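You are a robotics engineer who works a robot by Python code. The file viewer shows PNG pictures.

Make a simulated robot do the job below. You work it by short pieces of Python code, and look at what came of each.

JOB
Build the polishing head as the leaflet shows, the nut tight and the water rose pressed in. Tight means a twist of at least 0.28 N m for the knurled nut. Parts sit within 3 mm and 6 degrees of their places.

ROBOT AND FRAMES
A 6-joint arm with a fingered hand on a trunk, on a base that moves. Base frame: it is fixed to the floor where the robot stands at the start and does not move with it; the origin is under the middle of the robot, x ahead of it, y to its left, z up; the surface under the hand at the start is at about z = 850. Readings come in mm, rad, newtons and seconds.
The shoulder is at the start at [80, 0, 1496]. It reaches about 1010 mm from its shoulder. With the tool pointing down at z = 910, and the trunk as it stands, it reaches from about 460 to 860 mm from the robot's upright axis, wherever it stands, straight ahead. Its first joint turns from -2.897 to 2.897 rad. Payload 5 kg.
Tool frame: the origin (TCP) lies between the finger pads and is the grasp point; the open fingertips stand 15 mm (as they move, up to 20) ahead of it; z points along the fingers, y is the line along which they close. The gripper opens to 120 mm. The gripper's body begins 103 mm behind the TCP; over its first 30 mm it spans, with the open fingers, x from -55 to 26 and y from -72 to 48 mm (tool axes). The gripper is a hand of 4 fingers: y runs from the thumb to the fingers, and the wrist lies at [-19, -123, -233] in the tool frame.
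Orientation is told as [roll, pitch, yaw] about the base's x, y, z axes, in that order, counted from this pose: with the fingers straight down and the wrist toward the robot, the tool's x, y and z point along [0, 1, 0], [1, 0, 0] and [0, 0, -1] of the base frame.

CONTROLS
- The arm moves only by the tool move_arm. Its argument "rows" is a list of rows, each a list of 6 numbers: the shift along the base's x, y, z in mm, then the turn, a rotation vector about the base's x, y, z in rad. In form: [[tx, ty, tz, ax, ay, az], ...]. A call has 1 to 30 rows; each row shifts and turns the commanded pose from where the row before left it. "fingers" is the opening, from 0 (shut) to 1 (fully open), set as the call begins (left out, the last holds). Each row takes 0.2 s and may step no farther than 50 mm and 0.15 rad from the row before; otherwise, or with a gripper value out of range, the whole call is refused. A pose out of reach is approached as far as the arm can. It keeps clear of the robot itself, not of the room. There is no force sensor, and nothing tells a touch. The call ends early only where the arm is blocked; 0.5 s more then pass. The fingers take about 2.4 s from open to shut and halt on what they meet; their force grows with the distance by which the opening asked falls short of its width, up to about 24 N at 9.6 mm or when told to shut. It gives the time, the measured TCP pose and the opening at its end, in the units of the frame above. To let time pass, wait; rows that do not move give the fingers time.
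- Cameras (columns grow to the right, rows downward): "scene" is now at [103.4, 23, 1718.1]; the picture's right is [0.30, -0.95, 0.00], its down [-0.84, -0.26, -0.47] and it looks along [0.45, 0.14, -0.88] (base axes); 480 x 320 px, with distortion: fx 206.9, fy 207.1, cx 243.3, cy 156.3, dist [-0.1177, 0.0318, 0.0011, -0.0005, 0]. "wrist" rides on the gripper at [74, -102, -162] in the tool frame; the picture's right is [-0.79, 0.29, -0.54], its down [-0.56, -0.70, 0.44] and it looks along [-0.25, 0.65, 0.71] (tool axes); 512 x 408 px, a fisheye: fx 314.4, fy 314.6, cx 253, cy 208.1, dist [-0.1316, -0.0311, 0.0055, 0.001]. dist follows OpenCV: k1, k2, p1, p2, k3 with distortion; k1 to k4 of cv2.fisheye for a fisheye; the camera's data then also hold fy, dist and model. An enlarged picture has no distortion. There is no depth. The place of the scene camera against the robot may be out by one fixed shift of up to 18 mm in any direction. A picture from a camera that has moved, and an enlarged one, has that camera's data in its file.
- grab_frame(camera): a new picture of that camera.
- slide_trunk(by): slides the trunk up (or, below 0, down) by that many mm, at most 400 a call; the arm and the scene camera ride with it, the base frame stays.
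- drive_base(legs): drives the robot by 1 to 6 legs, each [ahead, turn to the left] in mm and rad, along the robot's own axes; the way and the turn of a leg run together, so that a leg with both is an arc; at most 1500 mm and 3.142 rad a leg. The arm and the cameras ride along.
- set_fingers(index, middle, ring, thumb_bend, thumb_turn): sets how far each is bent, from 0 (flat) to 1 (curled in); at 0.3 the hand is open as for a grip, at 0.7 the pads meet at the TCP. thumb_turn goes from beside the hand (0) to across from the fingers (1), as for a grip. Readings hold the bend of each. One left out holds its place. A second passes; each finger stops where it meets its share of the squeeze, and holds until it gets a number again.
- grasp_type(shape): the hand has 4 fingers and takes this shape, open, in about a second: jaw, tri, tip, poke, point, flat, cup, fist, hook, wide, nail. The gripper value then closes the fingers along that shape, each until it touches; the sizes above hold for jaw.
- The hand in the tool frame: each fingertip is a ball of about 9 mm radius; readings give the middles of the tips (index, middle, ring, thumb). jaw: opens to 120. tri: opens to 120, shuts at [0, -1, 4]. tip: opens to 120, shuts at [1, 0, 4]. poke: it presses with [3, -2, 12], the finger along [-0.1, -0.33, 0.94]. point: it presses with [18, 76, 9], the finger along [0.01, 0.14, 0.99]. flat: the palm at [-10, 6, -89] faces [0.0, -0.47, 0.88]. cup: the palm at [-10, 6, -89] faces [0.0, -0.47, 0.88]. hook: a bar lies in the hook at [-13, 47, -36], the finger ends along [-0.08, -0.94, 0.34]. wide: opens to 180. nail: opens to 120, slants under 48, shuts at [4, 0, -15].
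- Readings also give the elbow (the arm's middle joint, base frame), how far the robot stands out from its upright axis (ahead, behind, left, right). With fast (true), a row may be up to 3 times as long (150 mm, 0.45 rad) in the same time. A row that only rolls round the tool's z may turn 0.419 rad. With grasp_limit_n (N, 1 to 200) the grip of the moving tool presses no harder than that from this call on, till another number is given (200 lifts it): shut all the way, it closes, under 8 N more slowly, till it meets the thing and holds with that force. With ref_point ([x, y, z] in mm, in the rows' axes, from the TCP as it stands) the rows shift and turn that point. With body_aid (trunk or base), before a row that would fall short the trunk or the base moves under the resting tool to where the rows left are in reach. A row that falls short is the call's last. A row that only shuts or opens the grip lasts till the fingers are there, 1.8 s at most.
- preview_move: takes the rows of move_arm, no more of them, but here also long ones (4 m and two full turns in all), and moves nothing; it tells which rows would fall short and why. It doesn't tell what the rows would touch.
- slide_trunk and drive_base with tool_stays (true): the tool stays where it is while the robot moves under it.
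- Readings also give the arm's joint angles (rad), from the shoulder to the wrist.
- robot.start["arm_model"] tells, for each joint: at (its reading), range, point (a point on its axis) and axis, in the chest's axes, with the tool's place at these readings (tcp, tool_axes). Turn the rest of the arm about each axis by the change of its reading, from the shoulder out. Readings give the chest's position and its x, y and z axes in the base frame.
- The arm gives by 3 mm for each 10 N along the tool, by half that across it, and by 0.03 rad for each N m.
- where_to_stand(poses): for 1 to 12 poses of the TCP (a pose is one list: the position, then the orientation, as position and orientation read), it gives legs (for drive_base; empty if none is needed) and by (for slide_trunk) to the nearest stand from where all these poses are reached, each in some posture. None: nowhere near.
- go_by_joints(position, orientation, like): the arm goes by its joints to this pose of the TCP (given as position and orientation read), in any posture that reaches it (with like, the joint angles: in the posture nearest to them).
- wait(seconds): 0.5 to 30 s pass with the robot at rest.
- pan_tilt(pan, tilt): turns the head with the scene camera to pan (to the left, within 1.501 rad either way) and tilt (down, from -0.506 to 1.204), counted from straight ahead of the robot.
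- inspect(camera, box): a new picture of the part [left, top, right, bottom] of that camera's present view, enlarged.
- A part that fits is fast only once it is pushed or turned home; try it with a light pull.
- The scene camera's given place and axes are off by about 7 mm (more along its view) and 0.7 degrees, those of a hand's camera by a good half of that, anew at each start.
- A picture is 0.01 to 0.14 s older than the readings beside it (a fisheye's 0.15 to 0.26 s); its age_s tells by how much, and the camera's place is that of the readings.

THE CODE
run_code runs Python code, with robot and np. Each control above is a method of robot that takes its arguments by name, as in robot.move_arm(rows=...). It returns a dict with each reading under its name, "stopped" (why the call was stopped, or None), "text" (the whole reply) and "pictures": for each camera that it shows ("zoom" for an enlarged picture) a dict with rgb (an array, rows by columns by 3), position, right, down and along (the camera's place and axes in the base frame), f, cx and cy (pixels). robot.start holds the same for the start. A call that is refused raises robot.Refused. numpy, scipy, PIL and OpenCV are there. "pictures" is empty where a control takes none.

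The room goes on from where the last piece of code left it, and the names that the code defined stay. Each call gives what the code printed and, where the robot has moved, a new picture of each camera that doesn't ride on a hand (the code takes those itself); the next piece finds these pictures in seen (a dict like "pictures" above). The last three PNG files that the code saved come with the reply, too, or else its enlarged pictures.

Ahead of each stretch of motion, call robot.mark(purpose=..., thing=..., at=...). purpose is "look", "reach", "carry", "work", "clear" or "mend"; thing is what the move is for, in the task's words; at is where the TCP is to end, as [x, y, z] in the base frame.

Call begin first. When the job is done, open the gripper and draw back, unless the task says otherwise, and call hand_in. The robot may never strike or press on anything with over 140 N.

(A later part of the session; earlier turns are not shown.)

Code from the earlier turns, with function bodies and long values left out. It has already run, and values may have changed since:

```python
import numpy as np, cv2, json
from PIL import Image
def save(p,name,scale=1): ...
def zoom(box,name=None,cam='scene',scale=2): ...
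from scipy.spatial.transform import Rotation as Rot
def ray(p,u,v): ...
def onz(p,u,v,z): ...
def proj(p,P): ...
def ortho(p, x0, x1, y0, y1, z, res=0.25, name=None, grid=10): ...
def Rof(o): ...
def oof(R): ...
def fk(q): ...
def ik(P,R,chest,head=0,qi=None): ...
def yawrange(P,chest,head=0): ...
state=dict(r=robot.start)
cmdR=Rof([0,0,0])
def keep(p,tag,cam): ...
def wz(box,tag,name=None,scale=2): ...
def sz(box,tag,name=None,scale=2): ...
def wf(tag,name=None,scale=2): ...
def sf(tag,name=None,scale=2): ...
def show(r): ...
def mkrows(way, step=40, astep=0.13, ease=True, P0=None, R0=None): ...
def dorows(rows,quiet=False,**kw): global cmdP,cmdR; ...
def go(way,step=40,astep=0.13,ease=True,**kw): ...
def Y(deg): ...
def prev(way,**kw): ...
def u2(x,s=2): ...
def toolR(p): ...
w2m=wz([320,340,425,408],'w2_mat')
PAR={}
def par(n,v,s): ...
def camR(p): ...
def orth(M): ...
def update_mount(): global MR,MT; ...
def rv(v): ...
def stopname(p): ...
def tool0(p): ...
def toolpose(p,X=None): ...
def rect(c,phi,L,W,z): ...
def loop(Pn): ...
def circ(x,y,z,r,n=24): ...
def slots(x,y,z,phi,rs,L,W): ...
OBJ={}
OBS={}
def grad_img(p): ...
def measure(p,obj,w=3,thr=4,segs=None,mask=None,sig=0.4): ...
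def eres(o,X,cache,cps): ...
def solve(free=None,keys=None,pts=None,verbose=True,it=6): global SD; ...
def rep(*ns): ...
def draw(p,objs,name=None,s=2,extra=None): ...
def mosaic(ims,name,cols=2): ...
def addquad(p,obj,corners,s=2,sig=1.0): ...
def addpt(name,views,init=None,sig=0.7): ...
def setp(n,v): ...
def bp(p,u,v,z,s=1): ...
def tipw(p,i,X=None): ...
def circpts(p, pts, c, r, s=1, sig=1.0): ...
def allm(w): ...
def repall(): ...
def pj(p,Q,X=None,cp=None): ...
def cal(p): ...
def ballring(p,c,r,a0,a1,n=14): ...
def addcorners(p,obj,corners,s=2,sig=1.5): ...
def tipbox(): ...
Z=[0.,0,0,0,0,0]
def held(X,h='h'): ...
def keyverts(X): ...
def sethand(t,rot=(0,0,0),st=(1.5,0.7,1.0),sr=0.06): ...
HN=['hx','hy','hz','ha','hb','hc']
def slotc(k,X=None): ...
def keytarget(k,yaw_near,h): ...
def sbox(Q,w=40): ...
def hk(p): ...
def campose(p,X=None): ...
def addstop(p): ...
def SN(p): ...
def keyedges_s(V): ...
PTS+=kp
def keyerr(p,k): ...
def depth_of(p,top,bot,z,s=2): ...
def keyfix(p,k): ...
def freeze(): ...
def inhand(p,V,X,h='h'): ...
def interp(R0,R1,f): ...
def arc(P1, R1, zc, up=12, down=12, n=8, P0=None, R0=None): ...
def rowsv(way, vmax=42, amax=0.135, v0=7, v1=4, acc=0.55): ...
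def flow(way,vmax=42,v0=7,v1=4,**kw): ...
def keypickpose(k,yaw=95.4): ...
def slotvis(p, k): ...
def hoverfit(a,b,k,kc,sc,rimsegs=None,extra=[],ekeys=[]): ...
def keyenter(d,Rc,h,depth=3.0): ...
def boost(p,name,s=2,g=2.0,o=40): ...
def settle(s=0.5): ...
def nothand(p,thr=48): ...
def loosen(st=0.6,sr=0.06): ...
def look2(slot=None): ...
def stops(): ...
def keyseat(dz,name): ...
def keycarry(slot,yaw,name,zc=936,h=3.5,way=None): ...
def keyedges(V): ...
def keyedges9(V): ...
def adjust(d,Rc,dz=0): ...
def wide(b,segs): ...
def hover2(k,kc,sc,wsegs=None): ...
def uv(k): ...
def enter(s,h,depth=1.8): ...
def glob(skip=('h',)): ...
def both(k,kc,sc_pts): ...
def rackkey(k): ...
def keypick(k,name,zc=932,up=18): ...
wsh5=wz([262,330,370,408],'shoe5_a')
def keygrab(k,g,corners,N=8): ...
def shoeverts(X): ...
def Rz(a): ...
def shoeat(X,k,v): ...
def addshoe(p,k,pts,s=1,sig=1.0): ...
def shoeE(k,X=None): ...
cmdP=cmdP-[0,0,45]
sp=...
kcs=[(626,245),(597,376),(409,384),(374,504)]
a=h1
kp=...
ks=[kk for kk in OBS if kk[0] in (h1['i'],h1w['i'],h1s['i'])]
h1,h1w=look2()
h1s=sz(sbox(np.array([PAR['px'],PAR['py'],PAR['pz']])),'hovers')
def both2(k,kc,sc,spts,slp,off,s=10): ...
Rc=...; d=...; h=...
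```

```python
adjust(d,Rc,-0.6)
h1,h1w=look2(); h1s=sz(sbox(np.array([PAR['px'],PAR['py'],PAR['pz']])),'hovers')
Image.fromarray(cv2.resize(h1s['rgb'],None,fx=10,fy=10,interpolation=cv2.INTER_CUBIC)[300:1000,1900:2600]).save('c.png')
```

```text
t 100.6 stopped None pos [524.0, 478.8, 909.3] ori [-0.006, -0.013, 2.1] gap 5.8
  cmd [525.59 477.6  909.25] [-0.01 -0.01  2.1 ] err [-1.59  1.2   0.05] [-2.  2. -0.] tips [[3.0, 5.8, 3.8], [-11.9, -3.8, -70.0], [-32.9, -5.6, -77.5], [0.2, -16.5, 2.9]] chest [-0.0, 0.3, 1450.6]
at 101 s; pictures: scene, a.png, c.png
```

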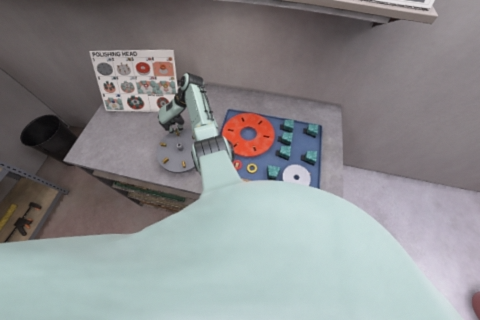

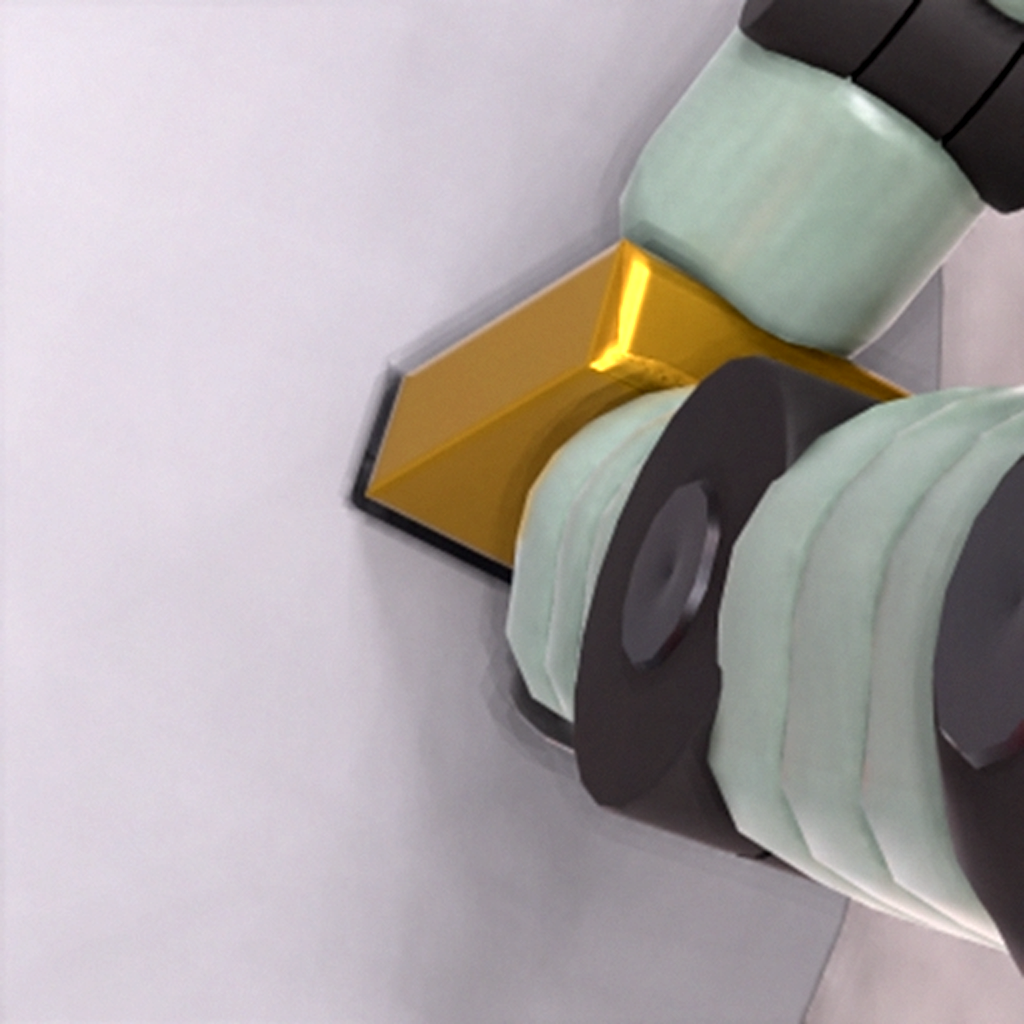

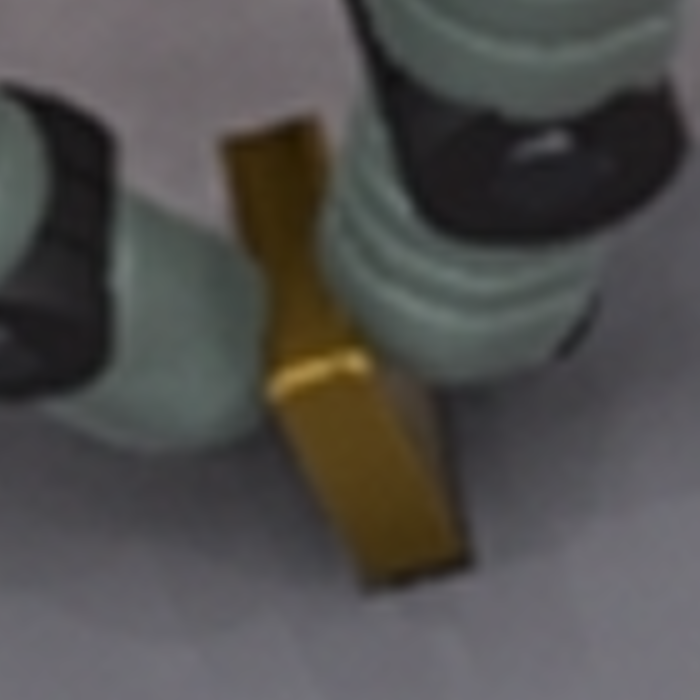

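```python
h1,h1w=enter(np.zeros(3),0.8,2.5)
```

```text
t 102.2 stopped None pos [526.0, 478.2, 905.9] ori [-0.005, -0.016, 2.102] gap 5.6
  cmd [525.59 477.6  905.95] [-0.01 -0.01  2.1 ] err [ 0.41  0.6  -0.05] [0. 4. 2.] tips [[3.0, 5.8, 3.8], [-11.9, -3.8, -70.0], [-32.9, -5.6, -77.5], [0.2, -16.3, 3.7]] chest [-0.0, 0.3, 1450.6]
at 102 s; pictures: scene, a.png
```

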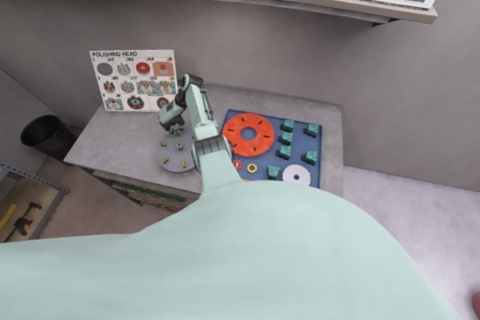

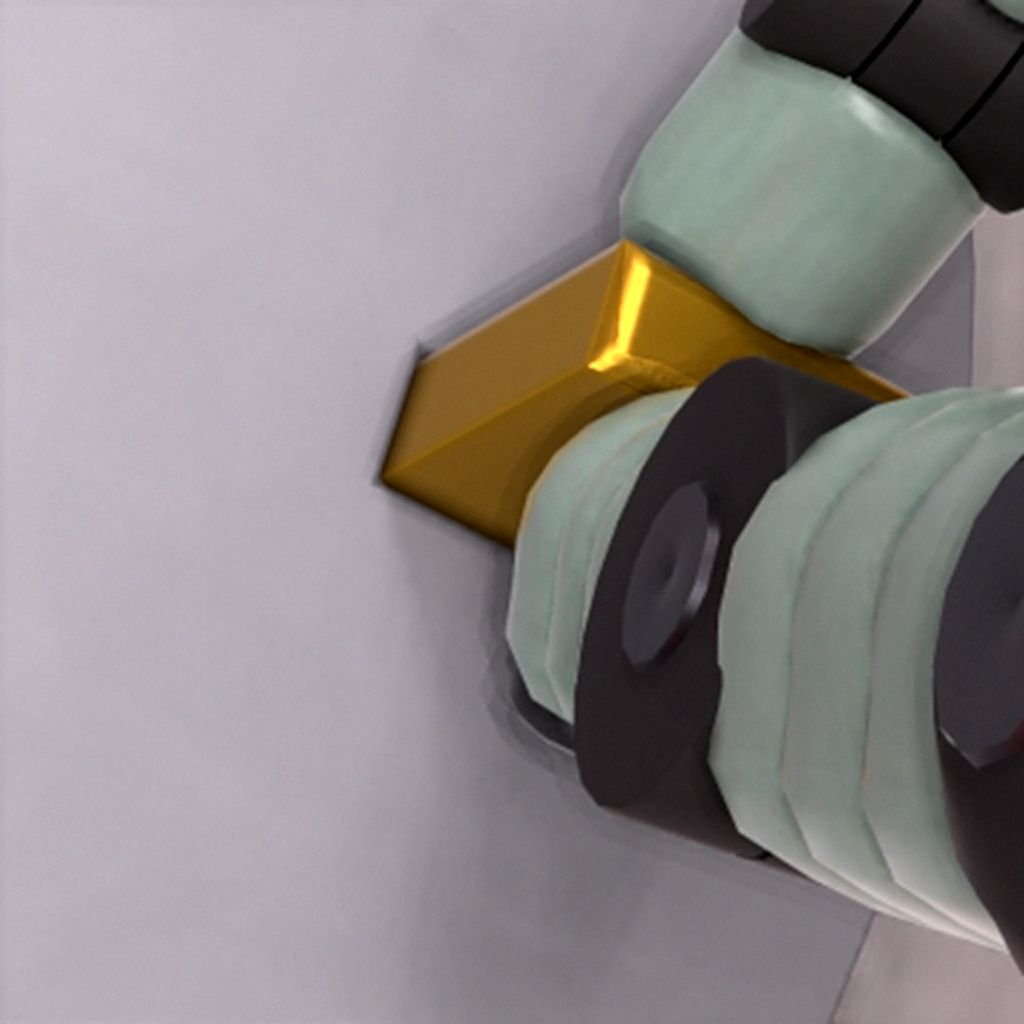

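```python
i3=keyseat(8.3,'sixth key')
par('mt',6,2)
OBJ['mbot']=lambda X: circ(X['mx'],X['my'],X['mz']-X['mt'],X['mR'],72)
OBJ['mtop']=lambda X: circ(X['mx'],X['my'],X['mz'],X['mR'],72)
mosaic([draw(wsh5,['mtop','mbot'],s=1.5),draw(w2m,['mtop','mbot'],s=1.5)],'a.png')
M=np.array([PAR['mx'],PAR['my'],PAR['mz']]); C=np.array([PAR['px'],PAR['py'],PAR['pz']])
for yw in (5,35):
    e=np.array([np.cos(np.radians(yw)),np.sin(np.radians(yw)),0])
    prev([(cmdP+[0,0,50],cmdR),(M-80*e+[0,0,50],Y(yw)),(M-80*e,Y(yw)),(M-80*e+[0,0,70],Y(yw)),(C-80*e+[0,0,70],Y(yw)),(C-80*e+[0,0,10],Y(yw))],step=48,astep=0.149,ease=False)
```

```text
t 104.6 stopped None pos [526.5, 477.5, 898.4] ori [-0.006, -0.012, 2.1] gap 22.6
  cmd [525.59 477.6  897.65] [-0.01 -0.01  2.1 ] err [ 0.91 -0.1   0.75] [-3.  2. -0.] tips [[1.5, 19.6, 5.6], [-10.6, -5.2, -59.2], [-32.6, -8.3, -65.8], [-0.6, -20.8, 3.2]] chest [-0.0, 0.2, 1450.6]
every row is in reach
fingertips at the last pose, as now bent (base frame): [[398.0, 423.0, 885.0], [375.0, 408.0, 949.0], [374.0, 386.0, 956.0], [358.0, 417.0, 887.0]]
every row is in reach
fingertips at the last pose, as now bent (base frame): [[409.0, 393.0, 885.0], [397.0, 369.0, 949.0], [407.0, 349.0, 956.0], [377.0, 368.0, 887.0]]
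at 105 s; pictures: scene, a.png
```

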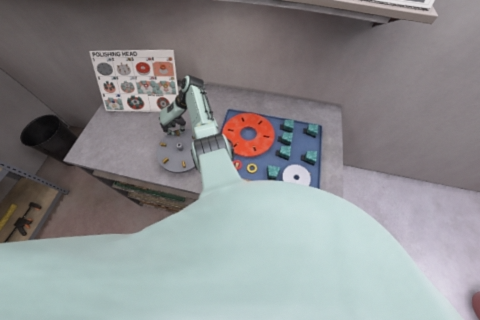

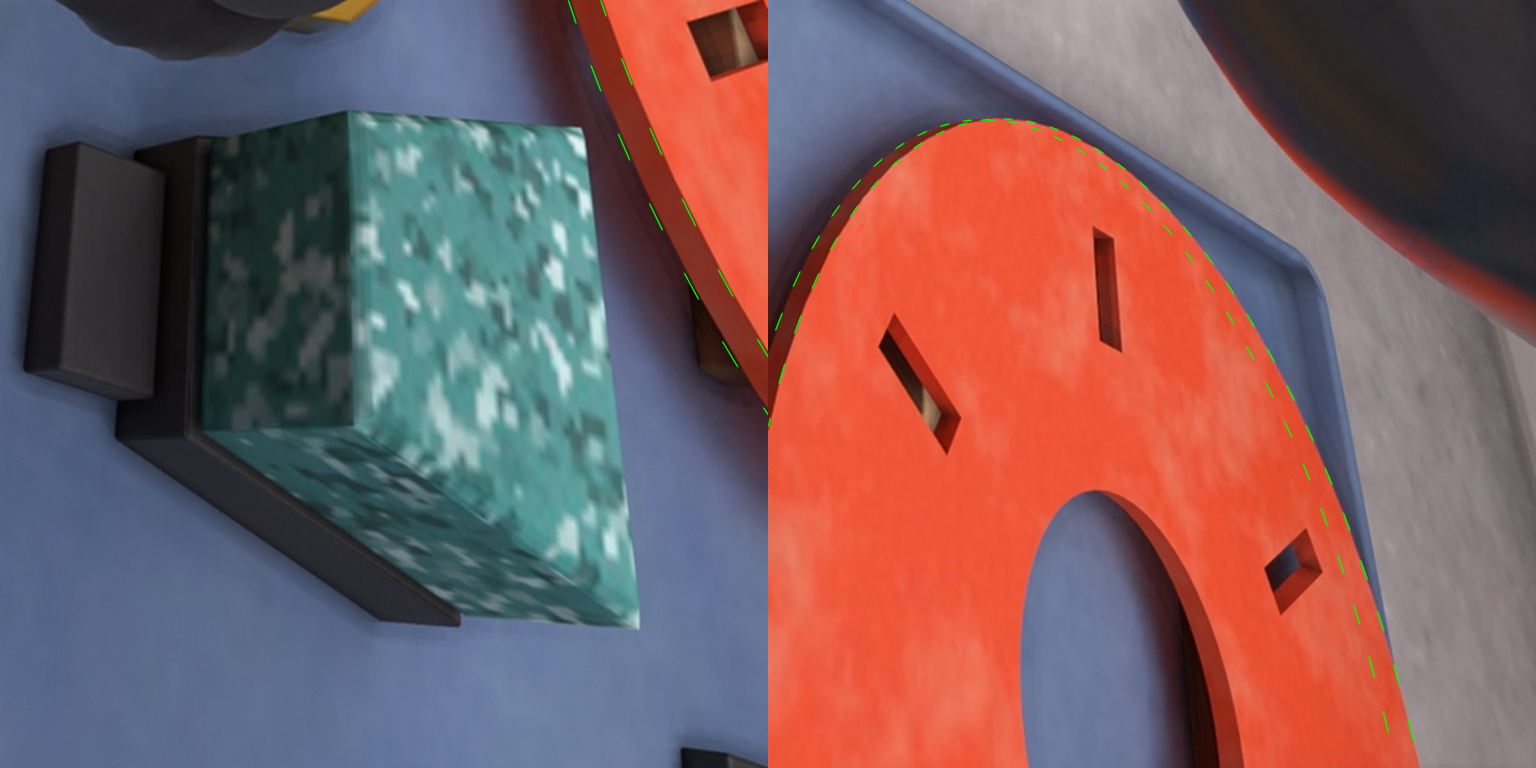

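```python
e=np.array([np.cos(np.radians(5.3)),np.sin(np.radians(5.3)),0])
G=M-80.4*e; 
robot.mark(purpose='reach',thing='red mat',at=[float(G[0]),float(G[1]),878])
dorows(rowsv(arc(G+[0,0,45],Y(5.3),940,up=20,down=0),v1=8))
r=robot.grasp_type(shape='tri'); state['r']=r; show(r); print(r['bend'])
m1=wf('mat_above','a.png')
m1a=wz([130,120,330,330],'mat_above_z'); draw(m1a,['mslots','mrim','mhole'],'b.png')
sk=sz(sbox(C),'keys_done','c.png',3)
```

```text
t 108.9 stopped None pos [553.8, 156.4, 923.0] ori [0.006, -0.001, 0.093] gap 22.6
  cmd [552.91 155.71 922.31] [-0.    0.    0.09] err [0.89 0.69 0.69] [ 6. -0.  1.] tips [[1.5, 19.6, 5.6], [-11.5, -5.2, -54.9], [-33.3, -9.0, -66.4], [-0.6, -20.8, 3.2]] chest [-0.1, -0.1, 1450.6]
t 109.8 stopped None pos [553.7, 156.7, 923.0] ori [0.004, -0.001, 0.094] gap 107.6
  cmd [552.91 155.71 922.31] [-0.    0.    0.09] err [0.79 0.99 0.69] [ 4. -1.  1.] tips [[9.9, 65.1, 3.9], [-12.5, 58.8, 5.3], [-33.3, -9.0, -66.4], [0.2, -68.1, 2.9]] chest [-0.0, -0.0, 1450.6]
[0.31, 0.37, 0.95, 0.34, 0.98]
at 112 s; pictures: scene, a.png, b.png, c.png
```

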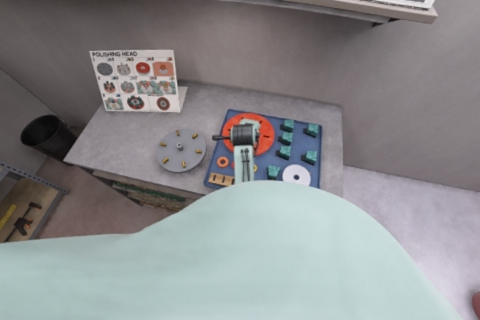

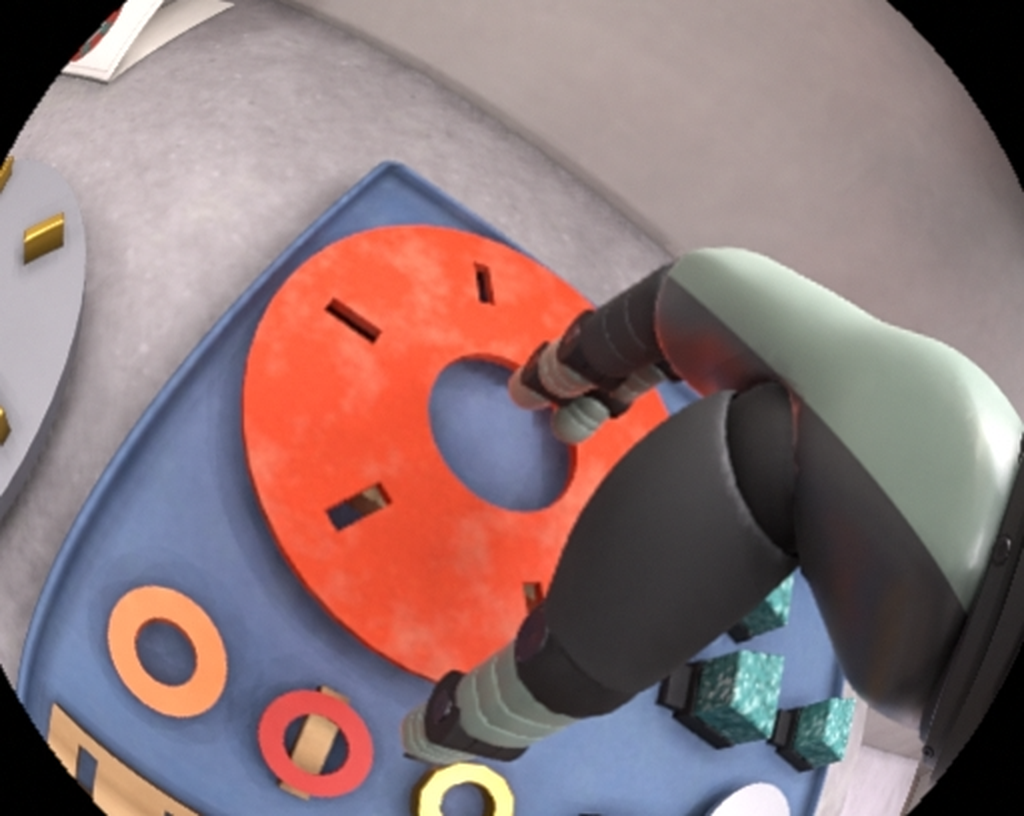

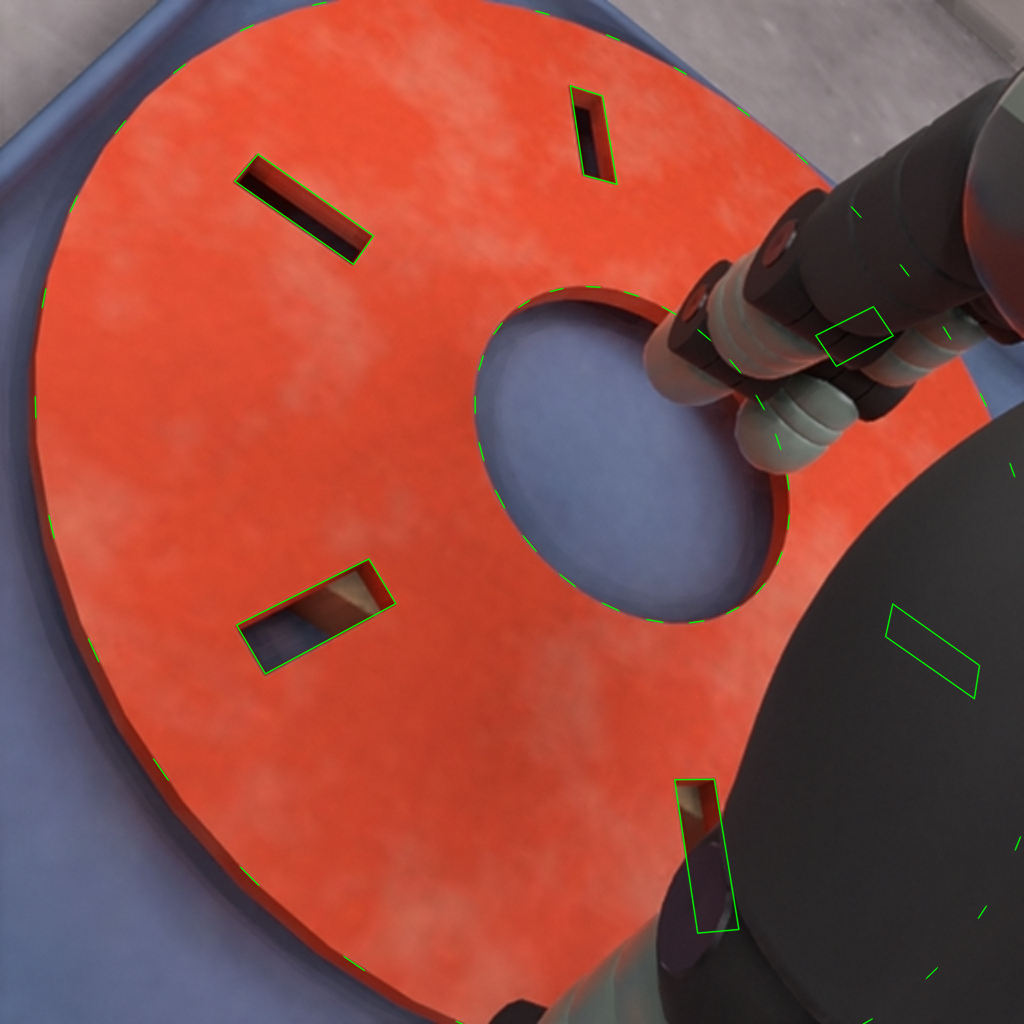

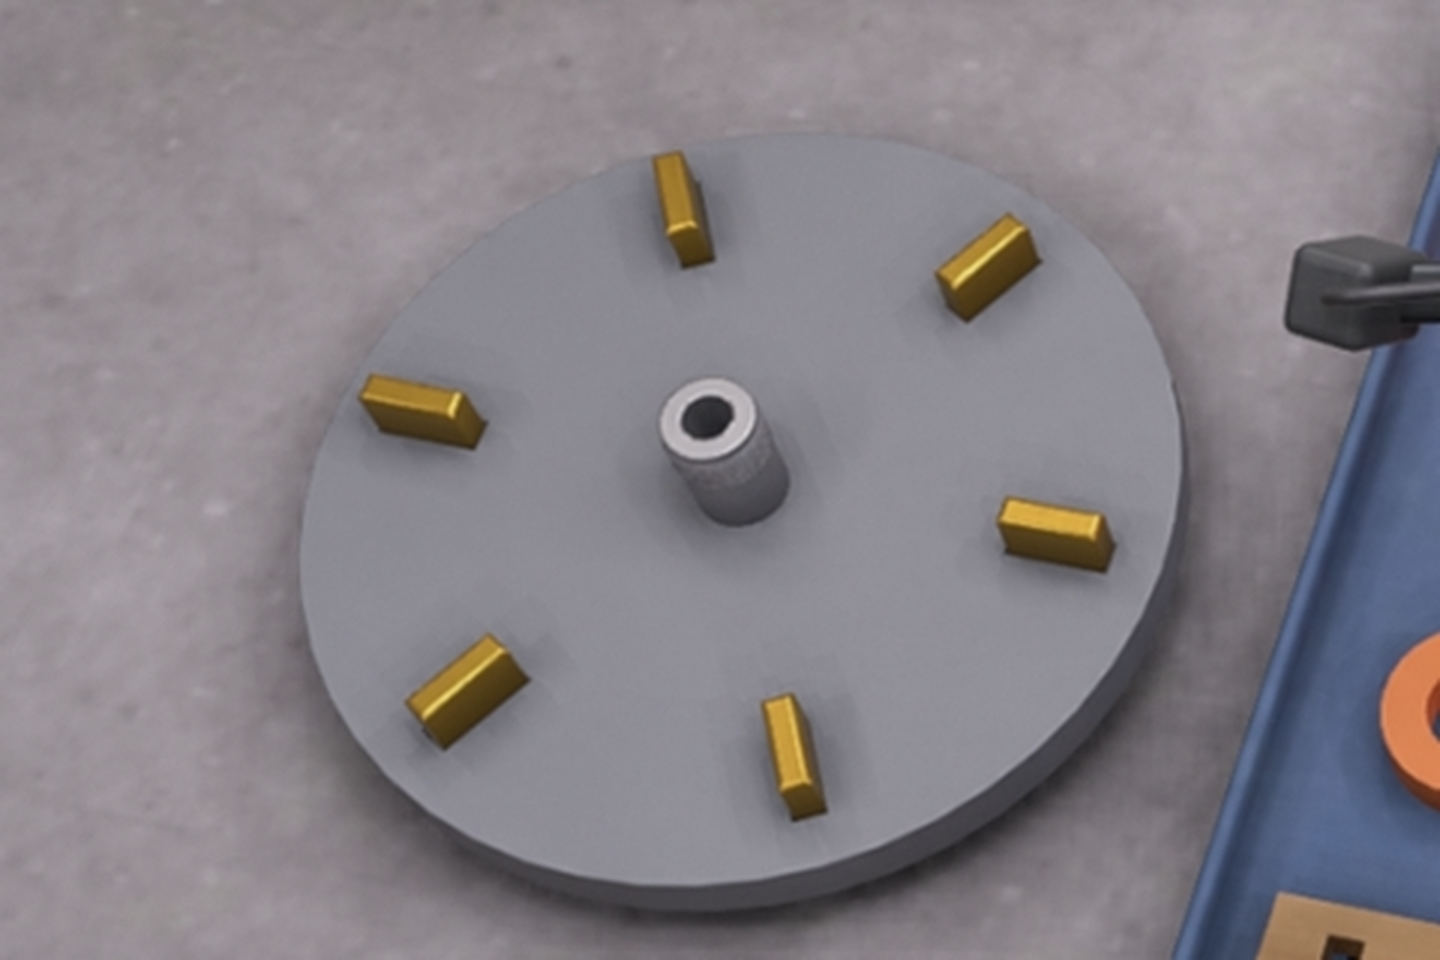

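```python
state['r']=dict(state['r'])
m1r=wz([45,285,195,405],'rings_b'); m1n=wz([195,370,270,408],'nut_a'); m1s=wz([320,280,435,395],'shoes_c')
sk2=sz([275,112,335,178],'shoes_s'); sk3=sz([255,150,325,196],'disc_s')
Rm=rv([0,0,0])@Y(5.3)@rv([-0.02,0,0])
print('finger minus thumb height',(Rm@np.array([0,50,6.0]))[2]-(Rm@np.array([0,-50,3.5]))[2])
G=M-79.5*e+Rm@np.array([0.5,0,0]); G[2]=M[2]-3+4.8
dorows(rowsv([(G+[0,0,14],Rm),(G,Rm)],v0=7,v1=3),fingers=0.79,quiet=True); settle(); print(state['r']['bend'])
m2=wz([150,170,330,390],'mat_pre'); addstop(m2)
draw(m2,['mslots','mrim','mhole']+[ballring(m2,tipw(m2,i),9,0,360,24) for i in (0,1,3)],'a.png')
print([tipw(m2,i)-M for i in (0,1,3)])
```

```text
finger minus thumb height -0.4996333473331367
t 118.4 stopped None pos [553.5, 157.5, 880.2] ori [0.001, -0.015, 0.094] gap 96.9
  cmd [553.76 156.29 879.11] [ 0.   -0.02  0.09] err [-0.26  1.21  1.09] [1. 5. 2.] tips [[11.0, 56.3, 4.9], [-10.6, 55.9, 5.6], [-32.6, -7.5, -64.7], [0.6, -56.4, 4.0]] chest [-0.0, -0.0, 1450.6]
[0.38, 0.38, 0.95, 0.38, 0.99]
[array([-24.5 ,  10.83,  -1.56]), array([-22.87, -10.71,  -2.3 ]), array([-135.73,  -10.09,   -2.38])]
at 118 s; pictures: scene, a.png
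```

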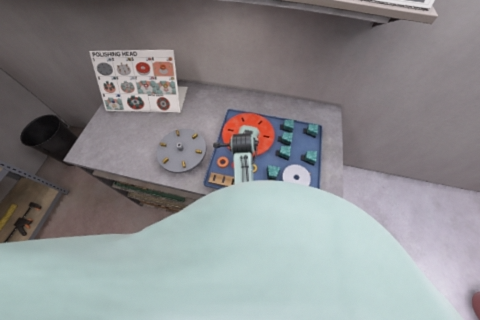

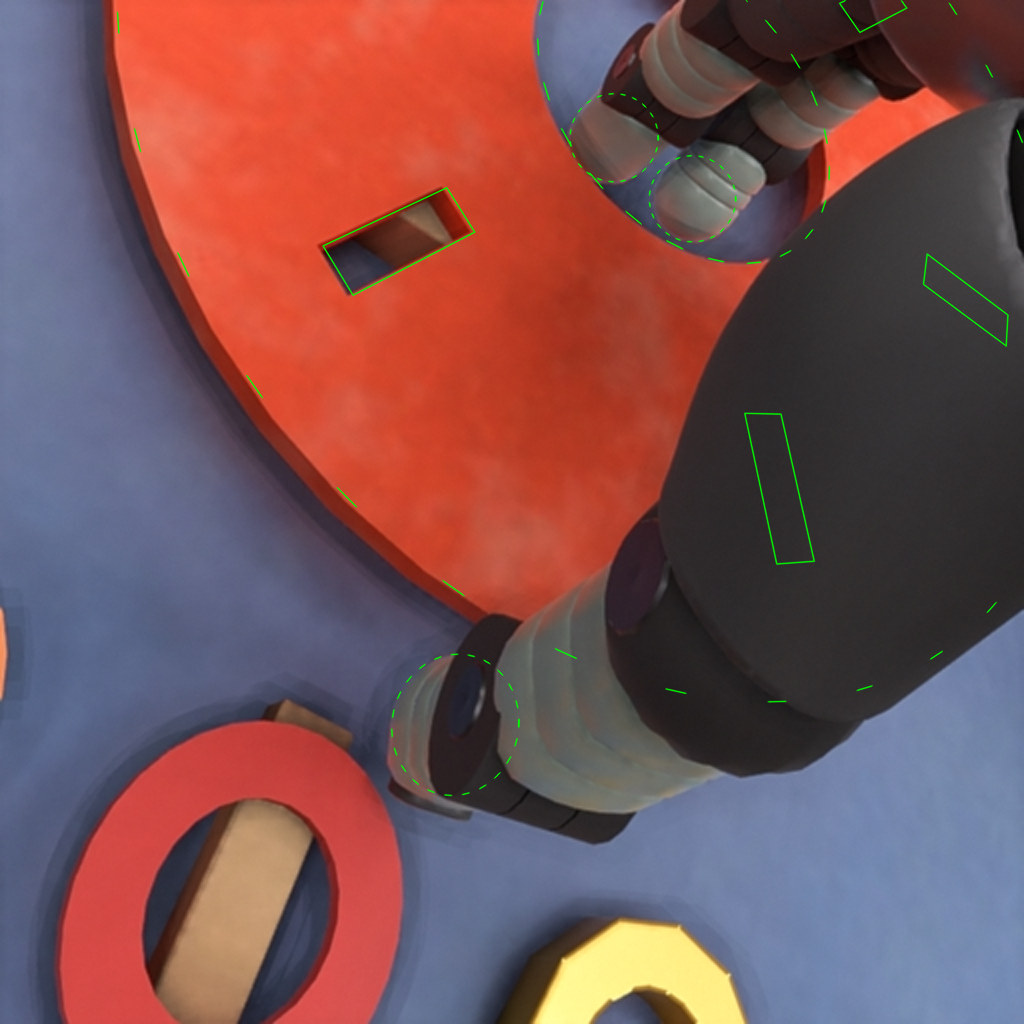

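```python
measure(m2,'mslots',4,segs=[8,9,10,11]); measure(m2,'mrim',4,segs=range(10,18)); measure(m2,'mhole',4,segs=[6,7,8,14,15,16,17])
solve(SN(m2),[(m2['i'],o) for o in ('mslots','mrim','mhole')],[]); rep(*SN(m2)); hh=np.array([tipw(m2,i)-M for i in (0,1,3)]); print(hh)
dz=-3.2-hh[:,2].mean(); print(dz)
dorows([[0,0,float(np.clip(dz,-2.5,0)),0,0,0]],quiet=True)
r=dorows([Z],fingers=0.0,grasp_limit_n=22); print(r['bend'])
m3=wz([115,120,300,330],'mat_shut')
robot.mark(purpose='carry',thing='red mat',at=[380.5,418.8,894])
dorows([[0,0,2,0,0,0],[0,0,4,0,0,0],[0,0,4,0,0,0],[0,0,2,0,0,0]],quiet=True); settle()
m4=wz([115,120,300,330],'mat_lift'); addstop(m4)
mosaic([draw(m3,['mslots','mrim','mhole'],s=1.5),draw(m4,[],s=1.5)],'a.png')
```

```text
mat_pre/mslots:15,0.19 mat_pre/mrim:5,0.25 mat_pre/mhole:4,0.12
s118.4x=0.19(0.15)  s118.4y=-0.61(0.06)  s118.4z=0.50(0.24)  s118.4a=0.0001(0.0015)  s118.4b=-0.0002(0.0015)  s118.4c=-0.0008(0.0011)
[[ -24.3    10.19   -1.04]
 [ -22.68  -11.36   -1.78]
 [-135.55  -10.65   -1.89]]
-1.6291551250421057
t 120.1 stopped None pos [553.3, 157.7, 878.8] ori [0.001, -0.014, 0.094] gap 81.2
  cmd [553.76 156.29 877.48] [ 0.   -0.02  0.09] err [-0.46  1.41  1.32] [0. 6. 2.] tips [[10.8, 51.0, 5.1], [-11.0, 49.2, 3.7], [-32.4, -8.0, -68.6], [0.4, -48.8, 4.2]] chest [0.2, 0.1, 1450.6]
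[0.42, 0.43, 0.96, 0.43, 0.99]
t 121.7 stopped None pos [553.8, 157.2, 889.6] ori [0.003, -0.011, 0.093] gap 80.0
  cmd [553.76 156.29 889.48] [ 0.   -0.02  0.09] err [0.04 0.91 0.12] [2. 9. 1.] tips [[10.1, 49.9, 4.5], [-11.8, 49.0, 5.1], [-33.1, -5.2, -78.0], [-0.4, -47.4, 3.5]] chest [1.8, 0.3, 1452.1]
at 122 s; pictures: scene, a.png
```

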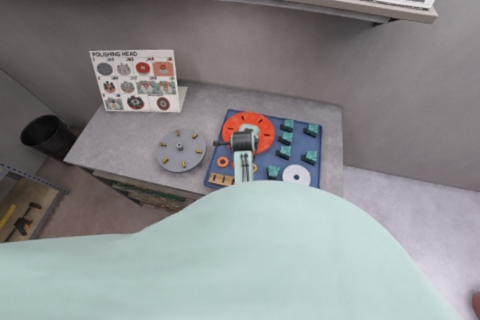

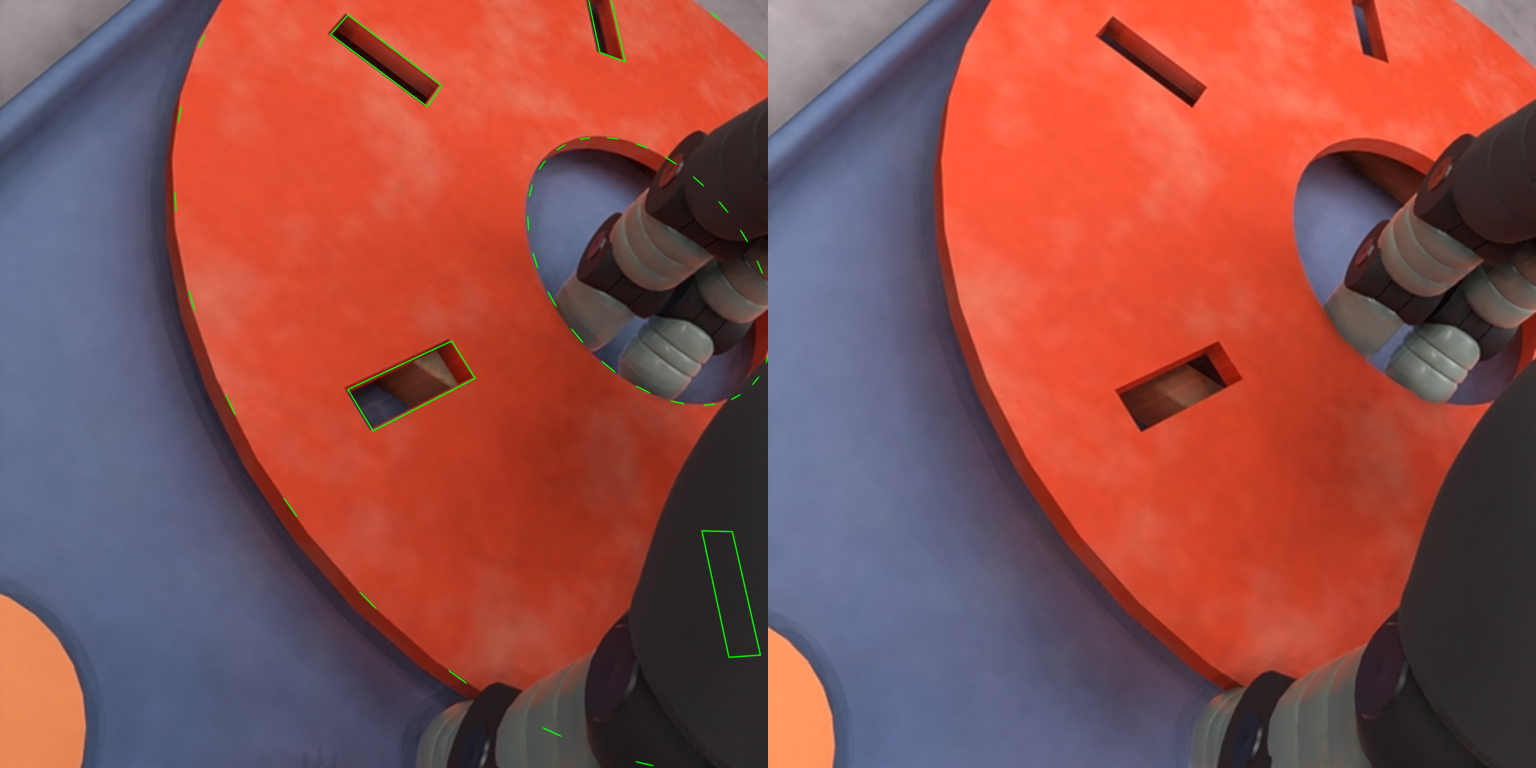

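```python
def sethand_from(p,Pobj,Robj,st=(1,1,1),sr=0.03):
    P,R=toolpose(p); t=R.T@(Pobj-P); w=Rot.from_matrix(R.T@Robj@FL.T).as_rotvec()
    sethand(t,w,st=st,sr=sr)
FL=np.eye(3)
def objpose(p,X=None):
    X=PAR if X is None else X
    t,Rh=held(X); P,R=toolpose(p,X); return P+R@t, R@Rh@FL
def place(p,S,X):
    P,R=objpose(p,X); return S@R.T+P
def matloc(X): return dict(s=slots(0,0,0,0,X['rs'],X['mL'],X['mW']),r=circ(0,0,0,X['mR'],48),h=circ(0,0,0,X['mr'],24))
addstop(m3); R0m=Rz(PAR['mphi']); FL=toolpose(m3)[1].T@R0m
sethand_from(m3,M,R0m,st=(1.5,1.5,1.5),sr=0.02)
def matobjs(p):
    for k in 'srh': OBJ['hm'+k]=lambda X,k=k,p=p: place(p,matloc(X)[k],X)
def redmask(p):
    im=p['rgb'].astype(int); m=((im[...,0]>im[...,1]+45)&(im[...,0]>90)).astype(np.uint8)
    hand=nothand(p,75)
    return (cv2.dilate(m,np.ones((7,7),np.uint8))>0)&hand
def matfit(pics,w=4,free=HN,extra=[]):
    for it in range(2):
        ks=[]
        for p in pics:
            for k in 'srh': measure(p,'hm'+k,w if it==0 else 2.5,thr=5,mask=redmask(p)); ks.append((p['i'],'hm'+k))
        solve(free,ks+extra,[],verbose=it==1)
    for k in ks: OBS_T[k]=OBS.pop(k)
OBS_T={}
m4b=wz([215,110,330,220],'mat_lift2')
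matobjs(m4); matfit([m4,m4b]); rep(*HN)
Pm,Rmm=objpose(m4); print(Pm,Rot.from_matrix(Rmm).as_rotvec(),Rot.from_matrix(Rmm@R0m.T).as_rotvec())
def toolfor(Pobj,Robj):
    t,Rh=held(PAR); R=Robj@(Rh@FL).T; return Pobj-R@t,R
def bias(p):
    # what has to be commanded for a wanted true pose, judged from stop p
    P,R=toolpose(p); return p['cmdP']-P, p['cmdR']@R.T
P,R=toolfor(C+[0,0,15+6+4.5],Rz(PAR['pphi'])); db,Rb=bias(m4); print(P,oof(R),db,Rot.from_matrix(Rb).as_rotvec())
R=Rb@R
rows=rowsv(arc(P,R,945,up=28,down=24),vmax=30,v0=6,v1=3); print(len(rows),robot.preview_move(rows=rows)['text'])
mosaic([draw(m4,['hms','hmr','hmh'],s=1.5),draw(m4b,['hms','hmr','hmh'],s=1.5)],'a.png')
Q=cmdP+np.cumsum(np.array(rows)[:,:3],0); print(np.round(Q,0).tolist())
```

```text
mat_lift/hms:37,0.06 mat_lift/hmr:16,0.11 mat_lift/hmh:14,0.19 mat_lift2/hms:17,0.12 mat_lift2/hmr:6,0.15 mat_lift2/hmh:26,0.32
hx=-1.19(0.03)  hy=80.18(0.07)  hz=3.34(0.07)  ha=0.0094(0.0005)  hb=0.0026(0.0008)  hc=-0.0041(0.0005)
[633.83 163.58 887.83] [0.01 0.01 0.62] [0.   0.01 0.  ]
[379.5  420.2  906.18] [-0.   -0.02  0.09] [-0.1  -1.02 -0.81] [-0.   -0.01 -0.  ]
17 every row is in reach
fingertips at the last pose, as now bent (base frame): [[428.0, 435.0, 903.0], [429.0, 414.0, 903.0], [375.0, 387.0, 985.0], [332.0, 417.0, 901.0]]
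[[554.0, 156.0, 898.0], [554.0, 156.0, 914.0], [543.0, 173.0, 930.0], [528.0, 196.0, 937.0], [512.0, 220.0, 940.0], [496.0, 244.0, 943.0], [480.0, 267.0, 944.0], [465.0, 291.0, 945.0], [449.0, 315.0, 945.0], [433.0, 339.0, 945.0], [418.0, 363.0, 943.0], [402.0, 386.0, 941.0], [387.0, 409.0, 937.0], [379.0, 420.0, 927.0], [379.0, 420.0, 916.0], [379.0, 420.0, 910.0], [379.0, 420.0, 906.0]]
at 122 s; pictures: scene, a.png
```

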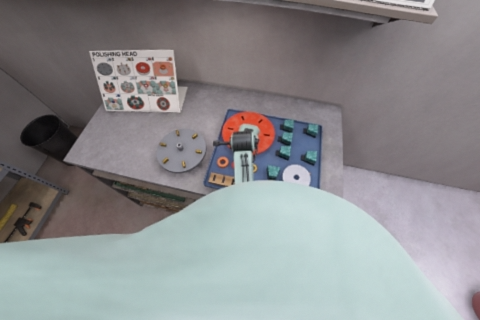

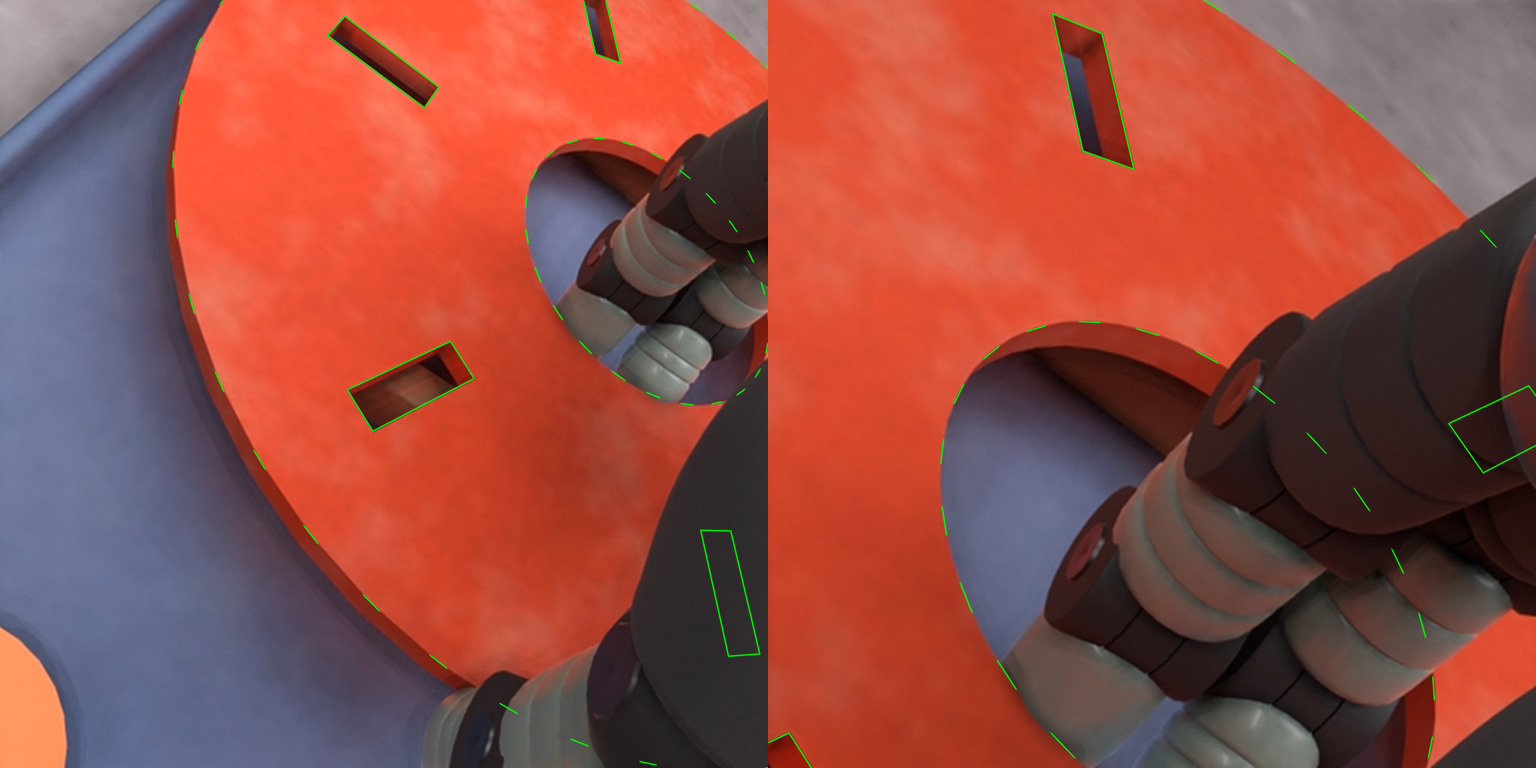

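```python
dorows(rows,quiet=True); settle()
m5=wz([115,120,300,330],'mat_hover'); m5b=wz([215,110,330,220],'mat_hover2'); m5c=wz([140,110,230,190],'mat_hover3'); m5d=wz([140,190,230,270],'mat_hover4'); addstop(m5)
m5s=sz(sbox(C+[10,0,0]),'mat_hovers'); addstop(m5s)
matobjs(m5)
def keytops(X): return slots(X['px'],X['py'],X['pz']+X['kP'],X['pphi'],X['rs'],25.7,7.7)
par('kP',15,1); OBJ['ktops']=keytops
par('sph',33.3,1.5); par('spR',11.5,1); par('spr',6.3,1)
OBJ['spo']=lambda X: circ(X['px'],X['py'],X['pz']+X['sph'],X['spR'],16); OBJ['spi']=lambda X: circ(X['px'],X['py'],X['pz']+X['sph'],X['spr'],12)
mosaic([draw(p,['hms','spi','ktops'],s=1.5) for p in (m5,m5b,m5c,m5d)],'a.png'); draw(m5s,['hms','hmr','hmh','spi'],'b.png',s=3)
```

```text
t 126.1 stopped None pos [379.2, 422.2, 905.3] ori [-0.002, -0.031, 0.089] gap 79.3
  cmd [379.5  420.2  906.18] [-0.   -0.03  0.09] err [-0.3   2.   -0.88] [2. 3. 1.] tips [[11.4, 48.7, 4.8], [-11.8, 49.0, 5.1], [-33.1, -5.2, -78.0], [-1.0, -48.0, 3.7]] chest [1.6, 0.5, 1452.1]
at 126 s; pictures: scene, a.png, b.png
```

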